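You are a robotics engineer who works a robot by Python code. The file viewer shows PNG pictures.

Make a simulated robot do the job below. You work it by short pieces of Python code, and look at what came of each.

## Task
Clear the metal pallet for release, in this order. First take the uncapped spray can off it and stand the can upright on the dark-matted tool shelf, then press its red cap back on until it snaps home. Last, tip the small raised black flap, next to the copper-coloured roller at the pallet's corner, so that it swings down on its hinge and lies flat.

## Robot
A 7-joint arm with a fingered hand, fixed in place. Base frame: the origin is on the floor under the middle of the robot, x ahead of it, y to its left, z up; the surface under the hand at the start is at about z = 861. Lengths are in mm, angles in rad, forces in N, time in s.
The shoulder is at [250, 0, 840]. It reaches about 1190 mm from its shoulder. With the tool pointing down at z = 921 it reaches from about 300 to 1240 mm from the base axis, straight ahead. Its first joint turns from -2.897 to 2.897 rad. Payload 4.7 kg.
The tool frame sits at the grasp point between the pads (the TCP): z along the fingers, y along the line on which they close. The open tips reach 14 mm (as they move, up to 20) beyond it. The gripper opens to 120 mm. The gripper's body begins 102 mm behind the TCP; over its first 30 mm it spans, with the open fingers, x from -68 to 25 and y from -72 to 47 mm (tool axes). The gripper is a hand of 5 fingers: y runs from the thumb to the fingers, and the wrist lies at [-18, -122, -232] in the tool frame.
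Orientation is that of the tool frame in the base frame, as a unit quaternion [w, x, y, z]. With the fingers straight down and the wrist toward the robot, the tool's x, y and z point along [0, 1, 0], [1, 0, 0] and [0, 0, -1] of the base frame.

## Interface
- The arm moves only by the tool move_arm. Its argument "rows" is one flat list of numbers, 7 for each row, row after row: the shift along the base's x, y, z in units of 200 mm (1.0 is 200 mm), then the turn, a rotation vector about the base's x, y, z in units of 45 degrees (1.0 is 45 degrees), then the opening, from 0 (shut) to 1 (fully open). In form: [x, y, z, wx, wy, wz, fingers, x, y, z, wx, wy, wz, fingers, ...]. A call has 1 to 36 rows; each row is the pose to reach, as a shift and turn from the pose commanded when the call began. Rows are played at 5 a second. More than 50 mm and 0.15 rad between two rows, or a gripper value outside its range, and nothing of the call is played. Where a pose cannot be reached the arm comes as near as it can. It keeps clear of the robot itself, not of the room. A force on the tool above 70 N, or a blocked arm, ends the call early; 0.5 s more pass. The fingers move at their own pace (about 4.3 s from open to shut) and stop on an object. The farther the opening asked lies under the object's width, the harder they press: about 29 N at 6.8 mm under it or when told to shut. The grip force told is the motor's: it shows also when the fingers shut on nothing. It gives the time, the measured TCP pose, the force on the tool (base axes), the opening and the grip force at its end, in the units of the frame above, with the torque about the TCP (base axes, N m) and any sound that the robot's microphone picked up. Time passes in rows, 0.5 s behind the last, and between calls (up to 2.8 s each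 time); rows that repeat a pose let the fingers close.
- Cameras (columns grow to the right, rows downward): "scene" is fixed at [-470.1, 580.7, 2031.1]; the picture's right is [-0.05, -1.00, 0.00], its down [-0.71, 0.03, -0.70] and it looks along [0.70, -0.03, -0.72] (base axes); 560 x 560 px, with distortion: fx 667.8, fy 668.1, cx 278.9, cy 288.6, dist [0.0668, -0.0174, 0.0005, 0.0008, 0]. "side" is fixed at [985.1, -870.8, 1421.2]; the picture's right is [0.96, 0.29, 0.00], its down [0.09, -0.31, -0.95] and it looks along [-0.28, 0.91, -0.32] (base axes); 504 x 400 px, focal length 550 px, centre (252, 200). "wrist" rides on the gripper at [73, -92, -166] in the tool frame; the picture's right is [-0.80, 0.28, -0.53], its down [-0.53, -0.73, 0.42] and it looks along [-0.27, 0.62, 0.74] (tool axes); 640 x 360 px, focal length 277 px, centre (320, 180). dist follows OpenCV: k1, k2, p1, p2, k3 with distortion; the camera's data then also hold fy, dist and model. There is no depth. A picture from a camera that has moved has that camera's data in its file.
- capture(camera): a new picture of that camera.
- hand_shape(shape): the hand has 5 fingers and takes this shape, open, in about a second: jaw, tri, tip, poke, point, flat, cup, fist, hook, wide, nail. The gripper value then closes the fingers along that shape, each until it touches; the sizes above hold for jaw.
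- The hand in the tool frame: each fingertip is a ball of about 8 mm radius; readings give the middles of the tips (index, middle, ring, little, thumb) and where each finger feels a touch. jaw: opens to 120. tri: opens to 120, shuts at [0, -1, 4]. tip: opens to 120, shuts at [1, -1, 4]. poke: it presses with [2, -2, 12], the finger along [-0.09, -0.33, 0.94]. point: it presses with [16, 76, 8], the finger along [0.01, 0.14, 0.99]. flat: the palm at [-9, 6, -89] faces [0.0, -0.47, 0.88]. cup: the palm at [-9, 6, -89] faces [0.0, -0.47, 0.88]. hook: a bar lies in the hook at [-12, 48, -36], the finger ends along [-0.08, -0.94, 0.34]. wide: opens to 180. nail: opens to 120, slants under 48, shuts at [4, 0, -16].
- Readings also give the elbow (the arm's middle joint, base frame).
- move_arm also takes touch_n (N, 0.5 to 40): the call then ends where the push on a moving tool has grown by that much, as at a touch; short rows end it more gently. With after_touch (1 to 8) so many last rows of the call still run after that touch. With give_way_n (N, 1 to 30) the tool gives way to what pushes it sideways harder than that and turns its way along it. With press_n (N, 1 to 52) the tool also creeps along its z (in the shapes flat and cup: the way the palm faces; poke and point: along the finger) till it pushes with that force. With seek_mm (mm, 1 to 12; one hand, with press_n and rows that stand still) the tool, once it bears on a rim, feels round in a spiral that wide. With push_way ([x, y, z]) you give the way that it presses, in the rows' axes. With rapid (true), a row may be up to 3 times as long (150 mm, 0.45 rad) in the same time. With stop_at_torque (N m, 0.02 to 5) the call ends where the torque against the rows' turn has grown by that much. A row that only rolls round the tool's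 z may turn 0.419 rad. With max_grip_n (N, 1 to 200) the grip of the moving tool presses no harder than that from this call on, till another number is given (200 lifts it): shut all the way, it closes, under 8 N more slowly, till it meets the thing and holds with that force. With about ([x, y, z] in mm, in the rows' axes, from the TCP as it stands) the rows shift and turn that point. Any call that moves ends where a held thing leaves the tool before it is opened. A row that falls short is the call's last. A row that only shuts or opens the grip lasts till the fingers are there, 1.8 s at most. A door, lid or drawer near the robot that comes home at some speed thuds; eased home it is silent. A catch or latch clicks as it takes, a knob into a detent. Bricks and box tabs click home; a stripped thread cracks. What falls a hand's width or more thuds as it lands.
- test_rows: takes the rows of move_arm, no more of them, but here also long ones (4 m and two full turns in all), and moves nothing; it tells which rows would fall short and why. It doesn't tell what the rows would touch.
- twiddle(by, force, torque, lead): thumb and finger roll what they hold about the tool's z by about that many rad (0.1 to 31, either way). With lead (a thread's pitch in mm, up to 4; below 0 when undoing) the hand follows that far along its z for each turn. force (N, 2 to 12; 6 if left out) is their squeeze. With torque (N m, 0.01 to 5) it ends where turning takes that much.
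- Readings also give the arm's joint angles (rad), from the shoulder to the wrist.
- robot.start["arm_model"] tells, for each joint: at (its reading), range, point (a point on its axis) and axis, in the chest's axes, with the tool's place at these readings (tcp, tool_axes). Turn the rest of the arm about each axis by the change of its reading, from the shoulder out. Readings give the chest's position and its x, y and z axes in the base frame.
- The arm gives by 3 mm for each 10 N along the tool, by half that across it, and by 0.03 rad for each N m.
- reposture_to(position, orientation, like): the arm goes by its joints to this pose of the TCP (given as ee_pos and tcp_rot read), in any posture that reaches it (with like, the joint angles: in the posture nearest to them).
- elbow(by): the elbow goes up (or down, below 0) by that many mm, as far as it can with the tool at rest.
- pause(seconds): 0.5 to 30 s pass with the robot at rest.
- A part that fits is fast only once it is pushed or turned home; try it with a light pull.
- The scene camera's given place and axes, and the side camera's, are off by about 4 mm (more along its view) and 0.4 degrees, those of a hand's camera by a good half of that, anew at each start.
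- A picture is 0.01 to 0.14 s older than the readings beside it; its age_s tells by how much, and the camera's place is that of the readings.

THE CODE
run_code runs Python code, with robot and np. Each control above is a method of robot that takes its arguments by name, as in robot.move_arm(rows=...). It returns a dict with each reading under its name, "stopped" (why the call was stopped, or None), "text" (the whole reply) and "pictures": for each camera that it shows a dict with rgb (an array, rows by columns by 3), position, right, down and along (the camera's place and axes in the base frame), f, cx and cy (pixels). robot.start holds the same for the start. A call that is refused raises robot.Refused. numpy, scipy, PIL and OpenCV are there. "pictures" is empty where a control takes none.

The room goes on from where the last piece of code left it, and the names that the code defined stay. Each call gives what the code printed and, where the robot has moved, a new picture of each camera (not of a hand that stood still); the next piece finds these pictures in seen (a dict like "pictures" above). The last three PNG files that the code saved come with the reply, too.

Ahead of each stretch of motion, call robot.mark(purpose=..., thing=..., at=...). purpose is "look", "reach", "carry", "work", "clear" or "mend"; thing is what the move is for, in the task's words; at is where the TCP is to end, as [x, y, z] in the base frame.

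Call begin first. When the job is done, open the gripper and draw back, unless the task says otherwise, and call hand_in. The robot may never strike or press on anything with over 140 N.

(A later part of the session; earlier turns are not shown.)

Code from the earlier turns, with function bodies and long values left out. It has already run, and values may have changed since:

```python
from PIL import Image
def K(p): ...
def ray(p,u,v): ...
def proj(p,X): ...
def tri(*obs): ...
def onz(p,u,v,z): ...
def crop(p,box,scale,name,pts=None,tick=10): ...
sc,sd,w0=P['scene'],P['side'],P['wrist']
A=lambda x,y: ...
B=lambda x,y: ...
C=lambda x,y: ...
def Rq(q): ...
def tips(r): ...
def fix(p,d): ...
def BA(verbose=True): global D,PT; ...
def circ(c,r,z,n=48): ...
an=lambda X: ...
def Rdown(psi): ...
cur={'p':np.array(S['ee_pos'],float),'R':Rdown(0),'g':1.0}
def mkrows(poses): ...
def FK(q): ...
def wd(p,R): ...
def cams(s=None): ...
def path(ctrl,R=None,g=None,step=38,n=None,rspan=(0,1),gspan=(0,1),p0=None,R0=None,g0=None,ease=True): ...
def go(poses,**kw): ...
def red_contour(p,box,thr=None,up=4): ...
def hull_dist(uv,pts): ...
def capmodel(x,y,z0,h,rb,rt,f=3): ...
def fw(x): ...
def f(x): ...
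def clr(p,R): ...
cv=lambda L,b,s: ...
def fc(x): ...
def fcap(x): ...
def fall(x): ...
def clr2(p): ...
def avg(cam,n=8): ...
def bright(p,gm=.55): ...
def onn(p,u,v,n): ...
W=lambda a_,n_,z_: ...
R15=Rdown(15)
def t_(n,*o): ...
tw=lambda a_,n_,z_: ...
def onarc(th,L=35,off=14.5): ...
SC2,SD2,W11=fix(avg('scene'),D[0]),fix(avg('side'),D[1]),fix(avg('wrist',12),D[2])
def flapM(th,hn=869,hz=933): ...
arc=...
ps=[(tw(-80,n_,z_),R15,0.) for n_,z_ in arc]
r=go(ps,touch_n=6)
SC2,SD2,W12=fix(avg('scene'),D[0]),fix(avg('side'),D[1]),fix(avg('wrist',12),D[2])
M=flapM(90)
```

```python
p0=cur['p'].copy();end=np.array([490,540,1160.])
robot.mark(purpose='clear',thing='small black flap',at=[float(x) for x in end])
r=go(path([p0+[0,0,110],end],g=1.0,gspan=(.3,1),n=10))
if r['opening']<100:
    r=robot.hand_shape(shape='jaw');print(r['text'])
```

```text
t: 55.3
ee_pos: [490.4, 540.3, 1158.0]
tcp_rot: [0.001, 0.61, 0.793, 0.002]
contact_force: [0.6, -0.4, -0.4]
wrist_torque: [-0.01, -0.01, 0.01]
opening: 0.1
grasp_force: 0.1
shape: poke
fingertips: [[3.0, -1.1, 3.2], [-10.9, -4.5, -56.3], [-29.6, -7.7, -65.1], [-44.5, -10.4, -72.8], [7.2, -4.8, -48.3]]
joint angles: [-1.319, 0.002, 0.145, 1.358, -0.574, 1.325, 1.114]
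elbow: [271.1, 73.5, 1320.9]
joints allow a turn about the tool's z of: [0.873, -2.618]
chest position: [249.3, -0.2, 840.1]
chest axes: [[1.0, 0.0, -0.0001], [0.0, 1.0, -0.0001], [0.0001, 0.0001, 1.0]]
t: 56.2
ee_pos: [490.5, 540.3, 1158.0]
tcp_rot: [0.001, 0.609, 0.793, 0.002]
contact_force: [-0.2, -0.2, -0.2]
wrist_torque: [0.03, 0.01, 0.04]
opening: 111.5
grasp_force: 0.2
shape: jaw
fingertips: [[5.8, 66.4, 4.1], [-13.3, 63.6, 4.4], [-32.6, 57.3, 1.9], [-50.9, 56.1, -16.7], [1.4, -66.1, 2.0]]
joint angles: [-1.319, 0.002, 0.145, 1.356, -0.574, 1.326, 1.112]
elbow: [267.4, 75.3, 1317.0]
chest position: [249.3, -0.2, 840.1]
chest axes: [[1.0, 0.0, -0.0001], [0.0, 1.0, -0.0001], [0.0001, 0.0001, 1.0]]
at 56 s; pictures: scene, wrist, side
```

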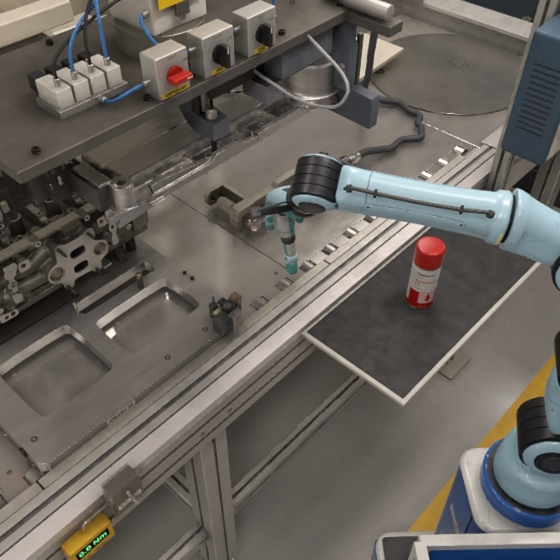

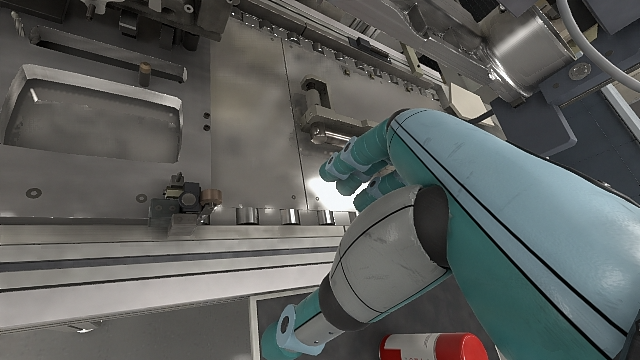

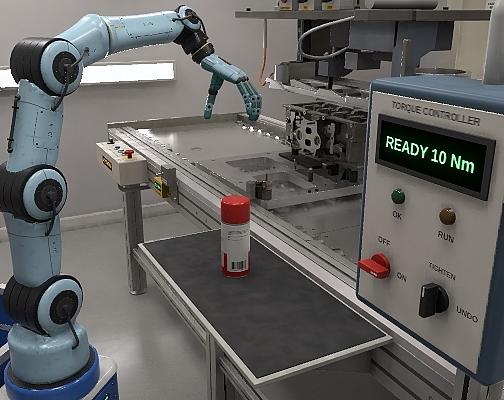

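```python
a,b,c=cams()
crop(bright(b,.7),(205,155,295,285),9,'a.png')
crop(bright(c,.6),(135,160,235,245),11,'b.png')
im=np.hstack([np.asarray(sc['rgb']),np.asarray(seen['scene']['rgb'])]).astype(np.uint8);Image.fromarray(im).save('c.png')
```

```text
at 56 s; pictures: a.png, b.png, c.png
```

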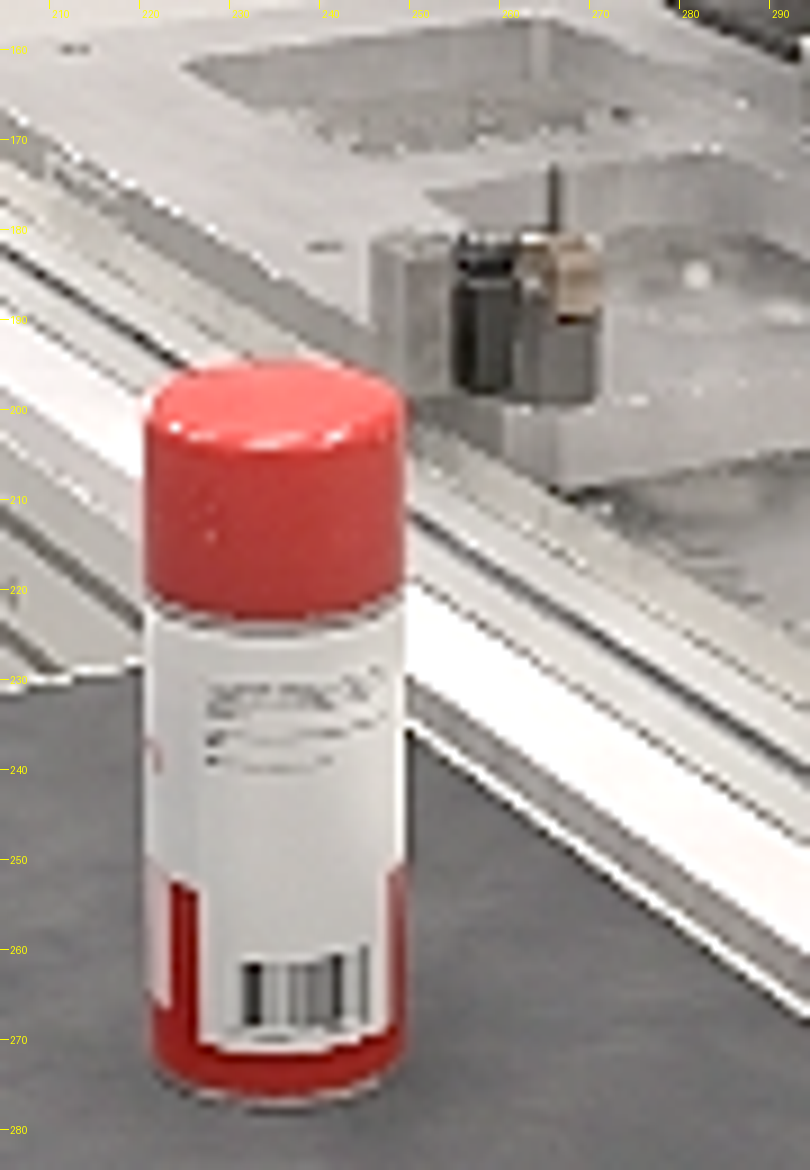

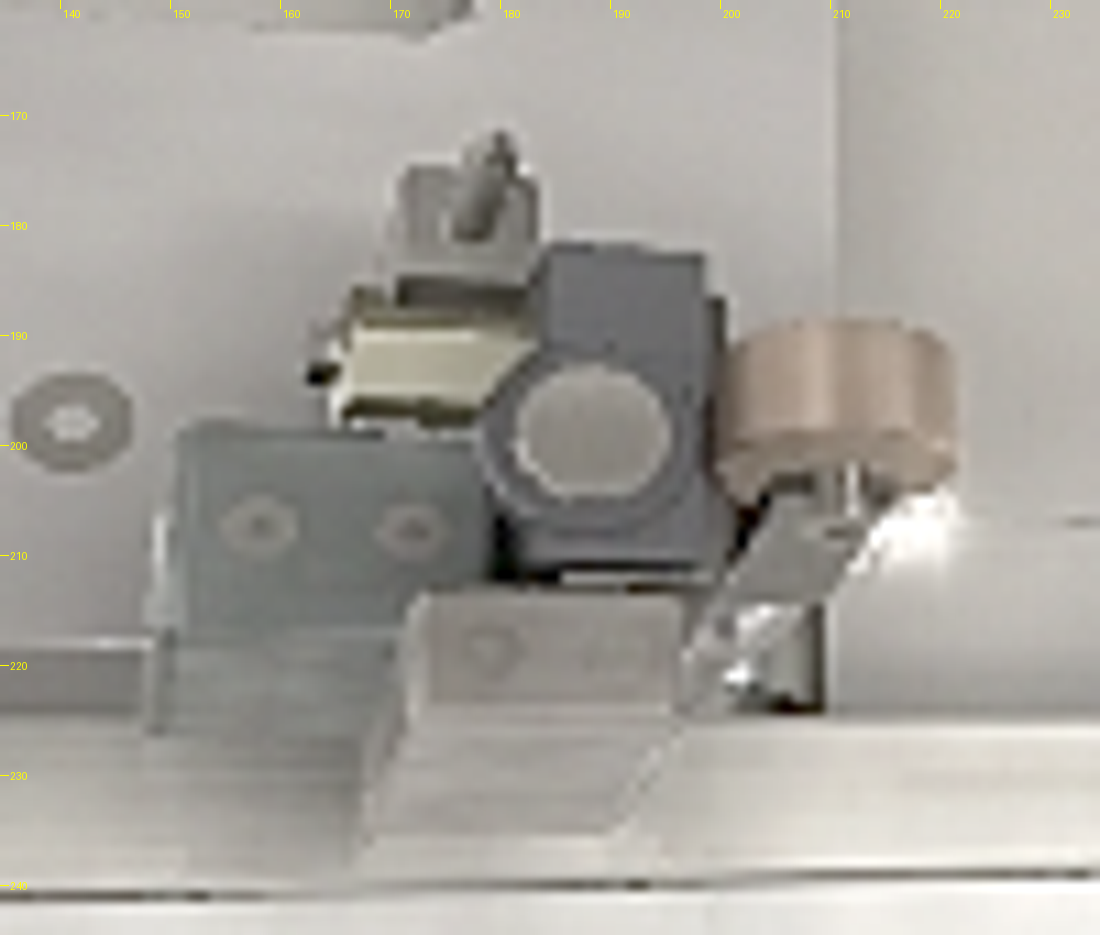

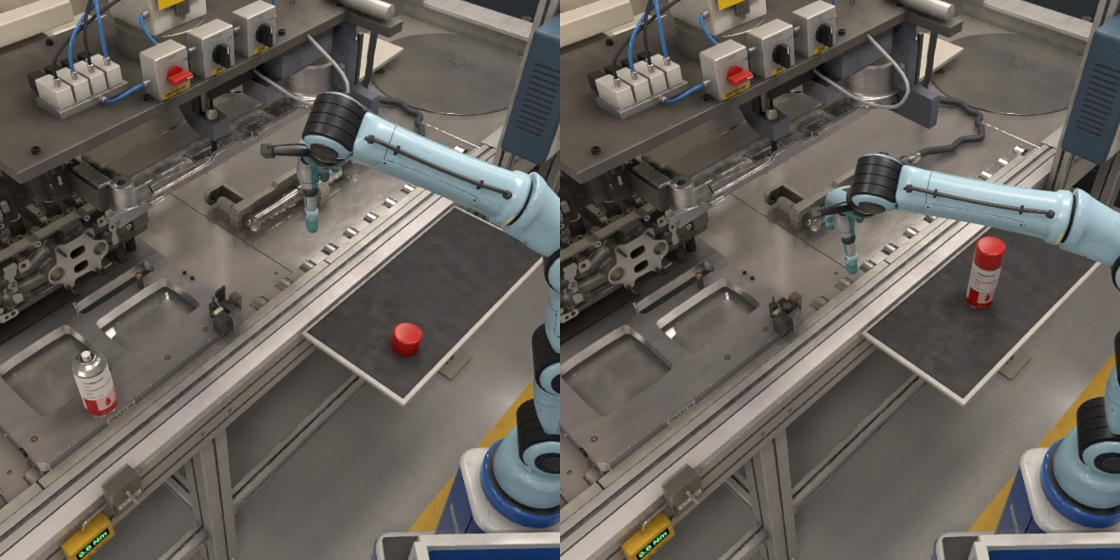

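Request:
hand_in()

```text
Handed in.
```

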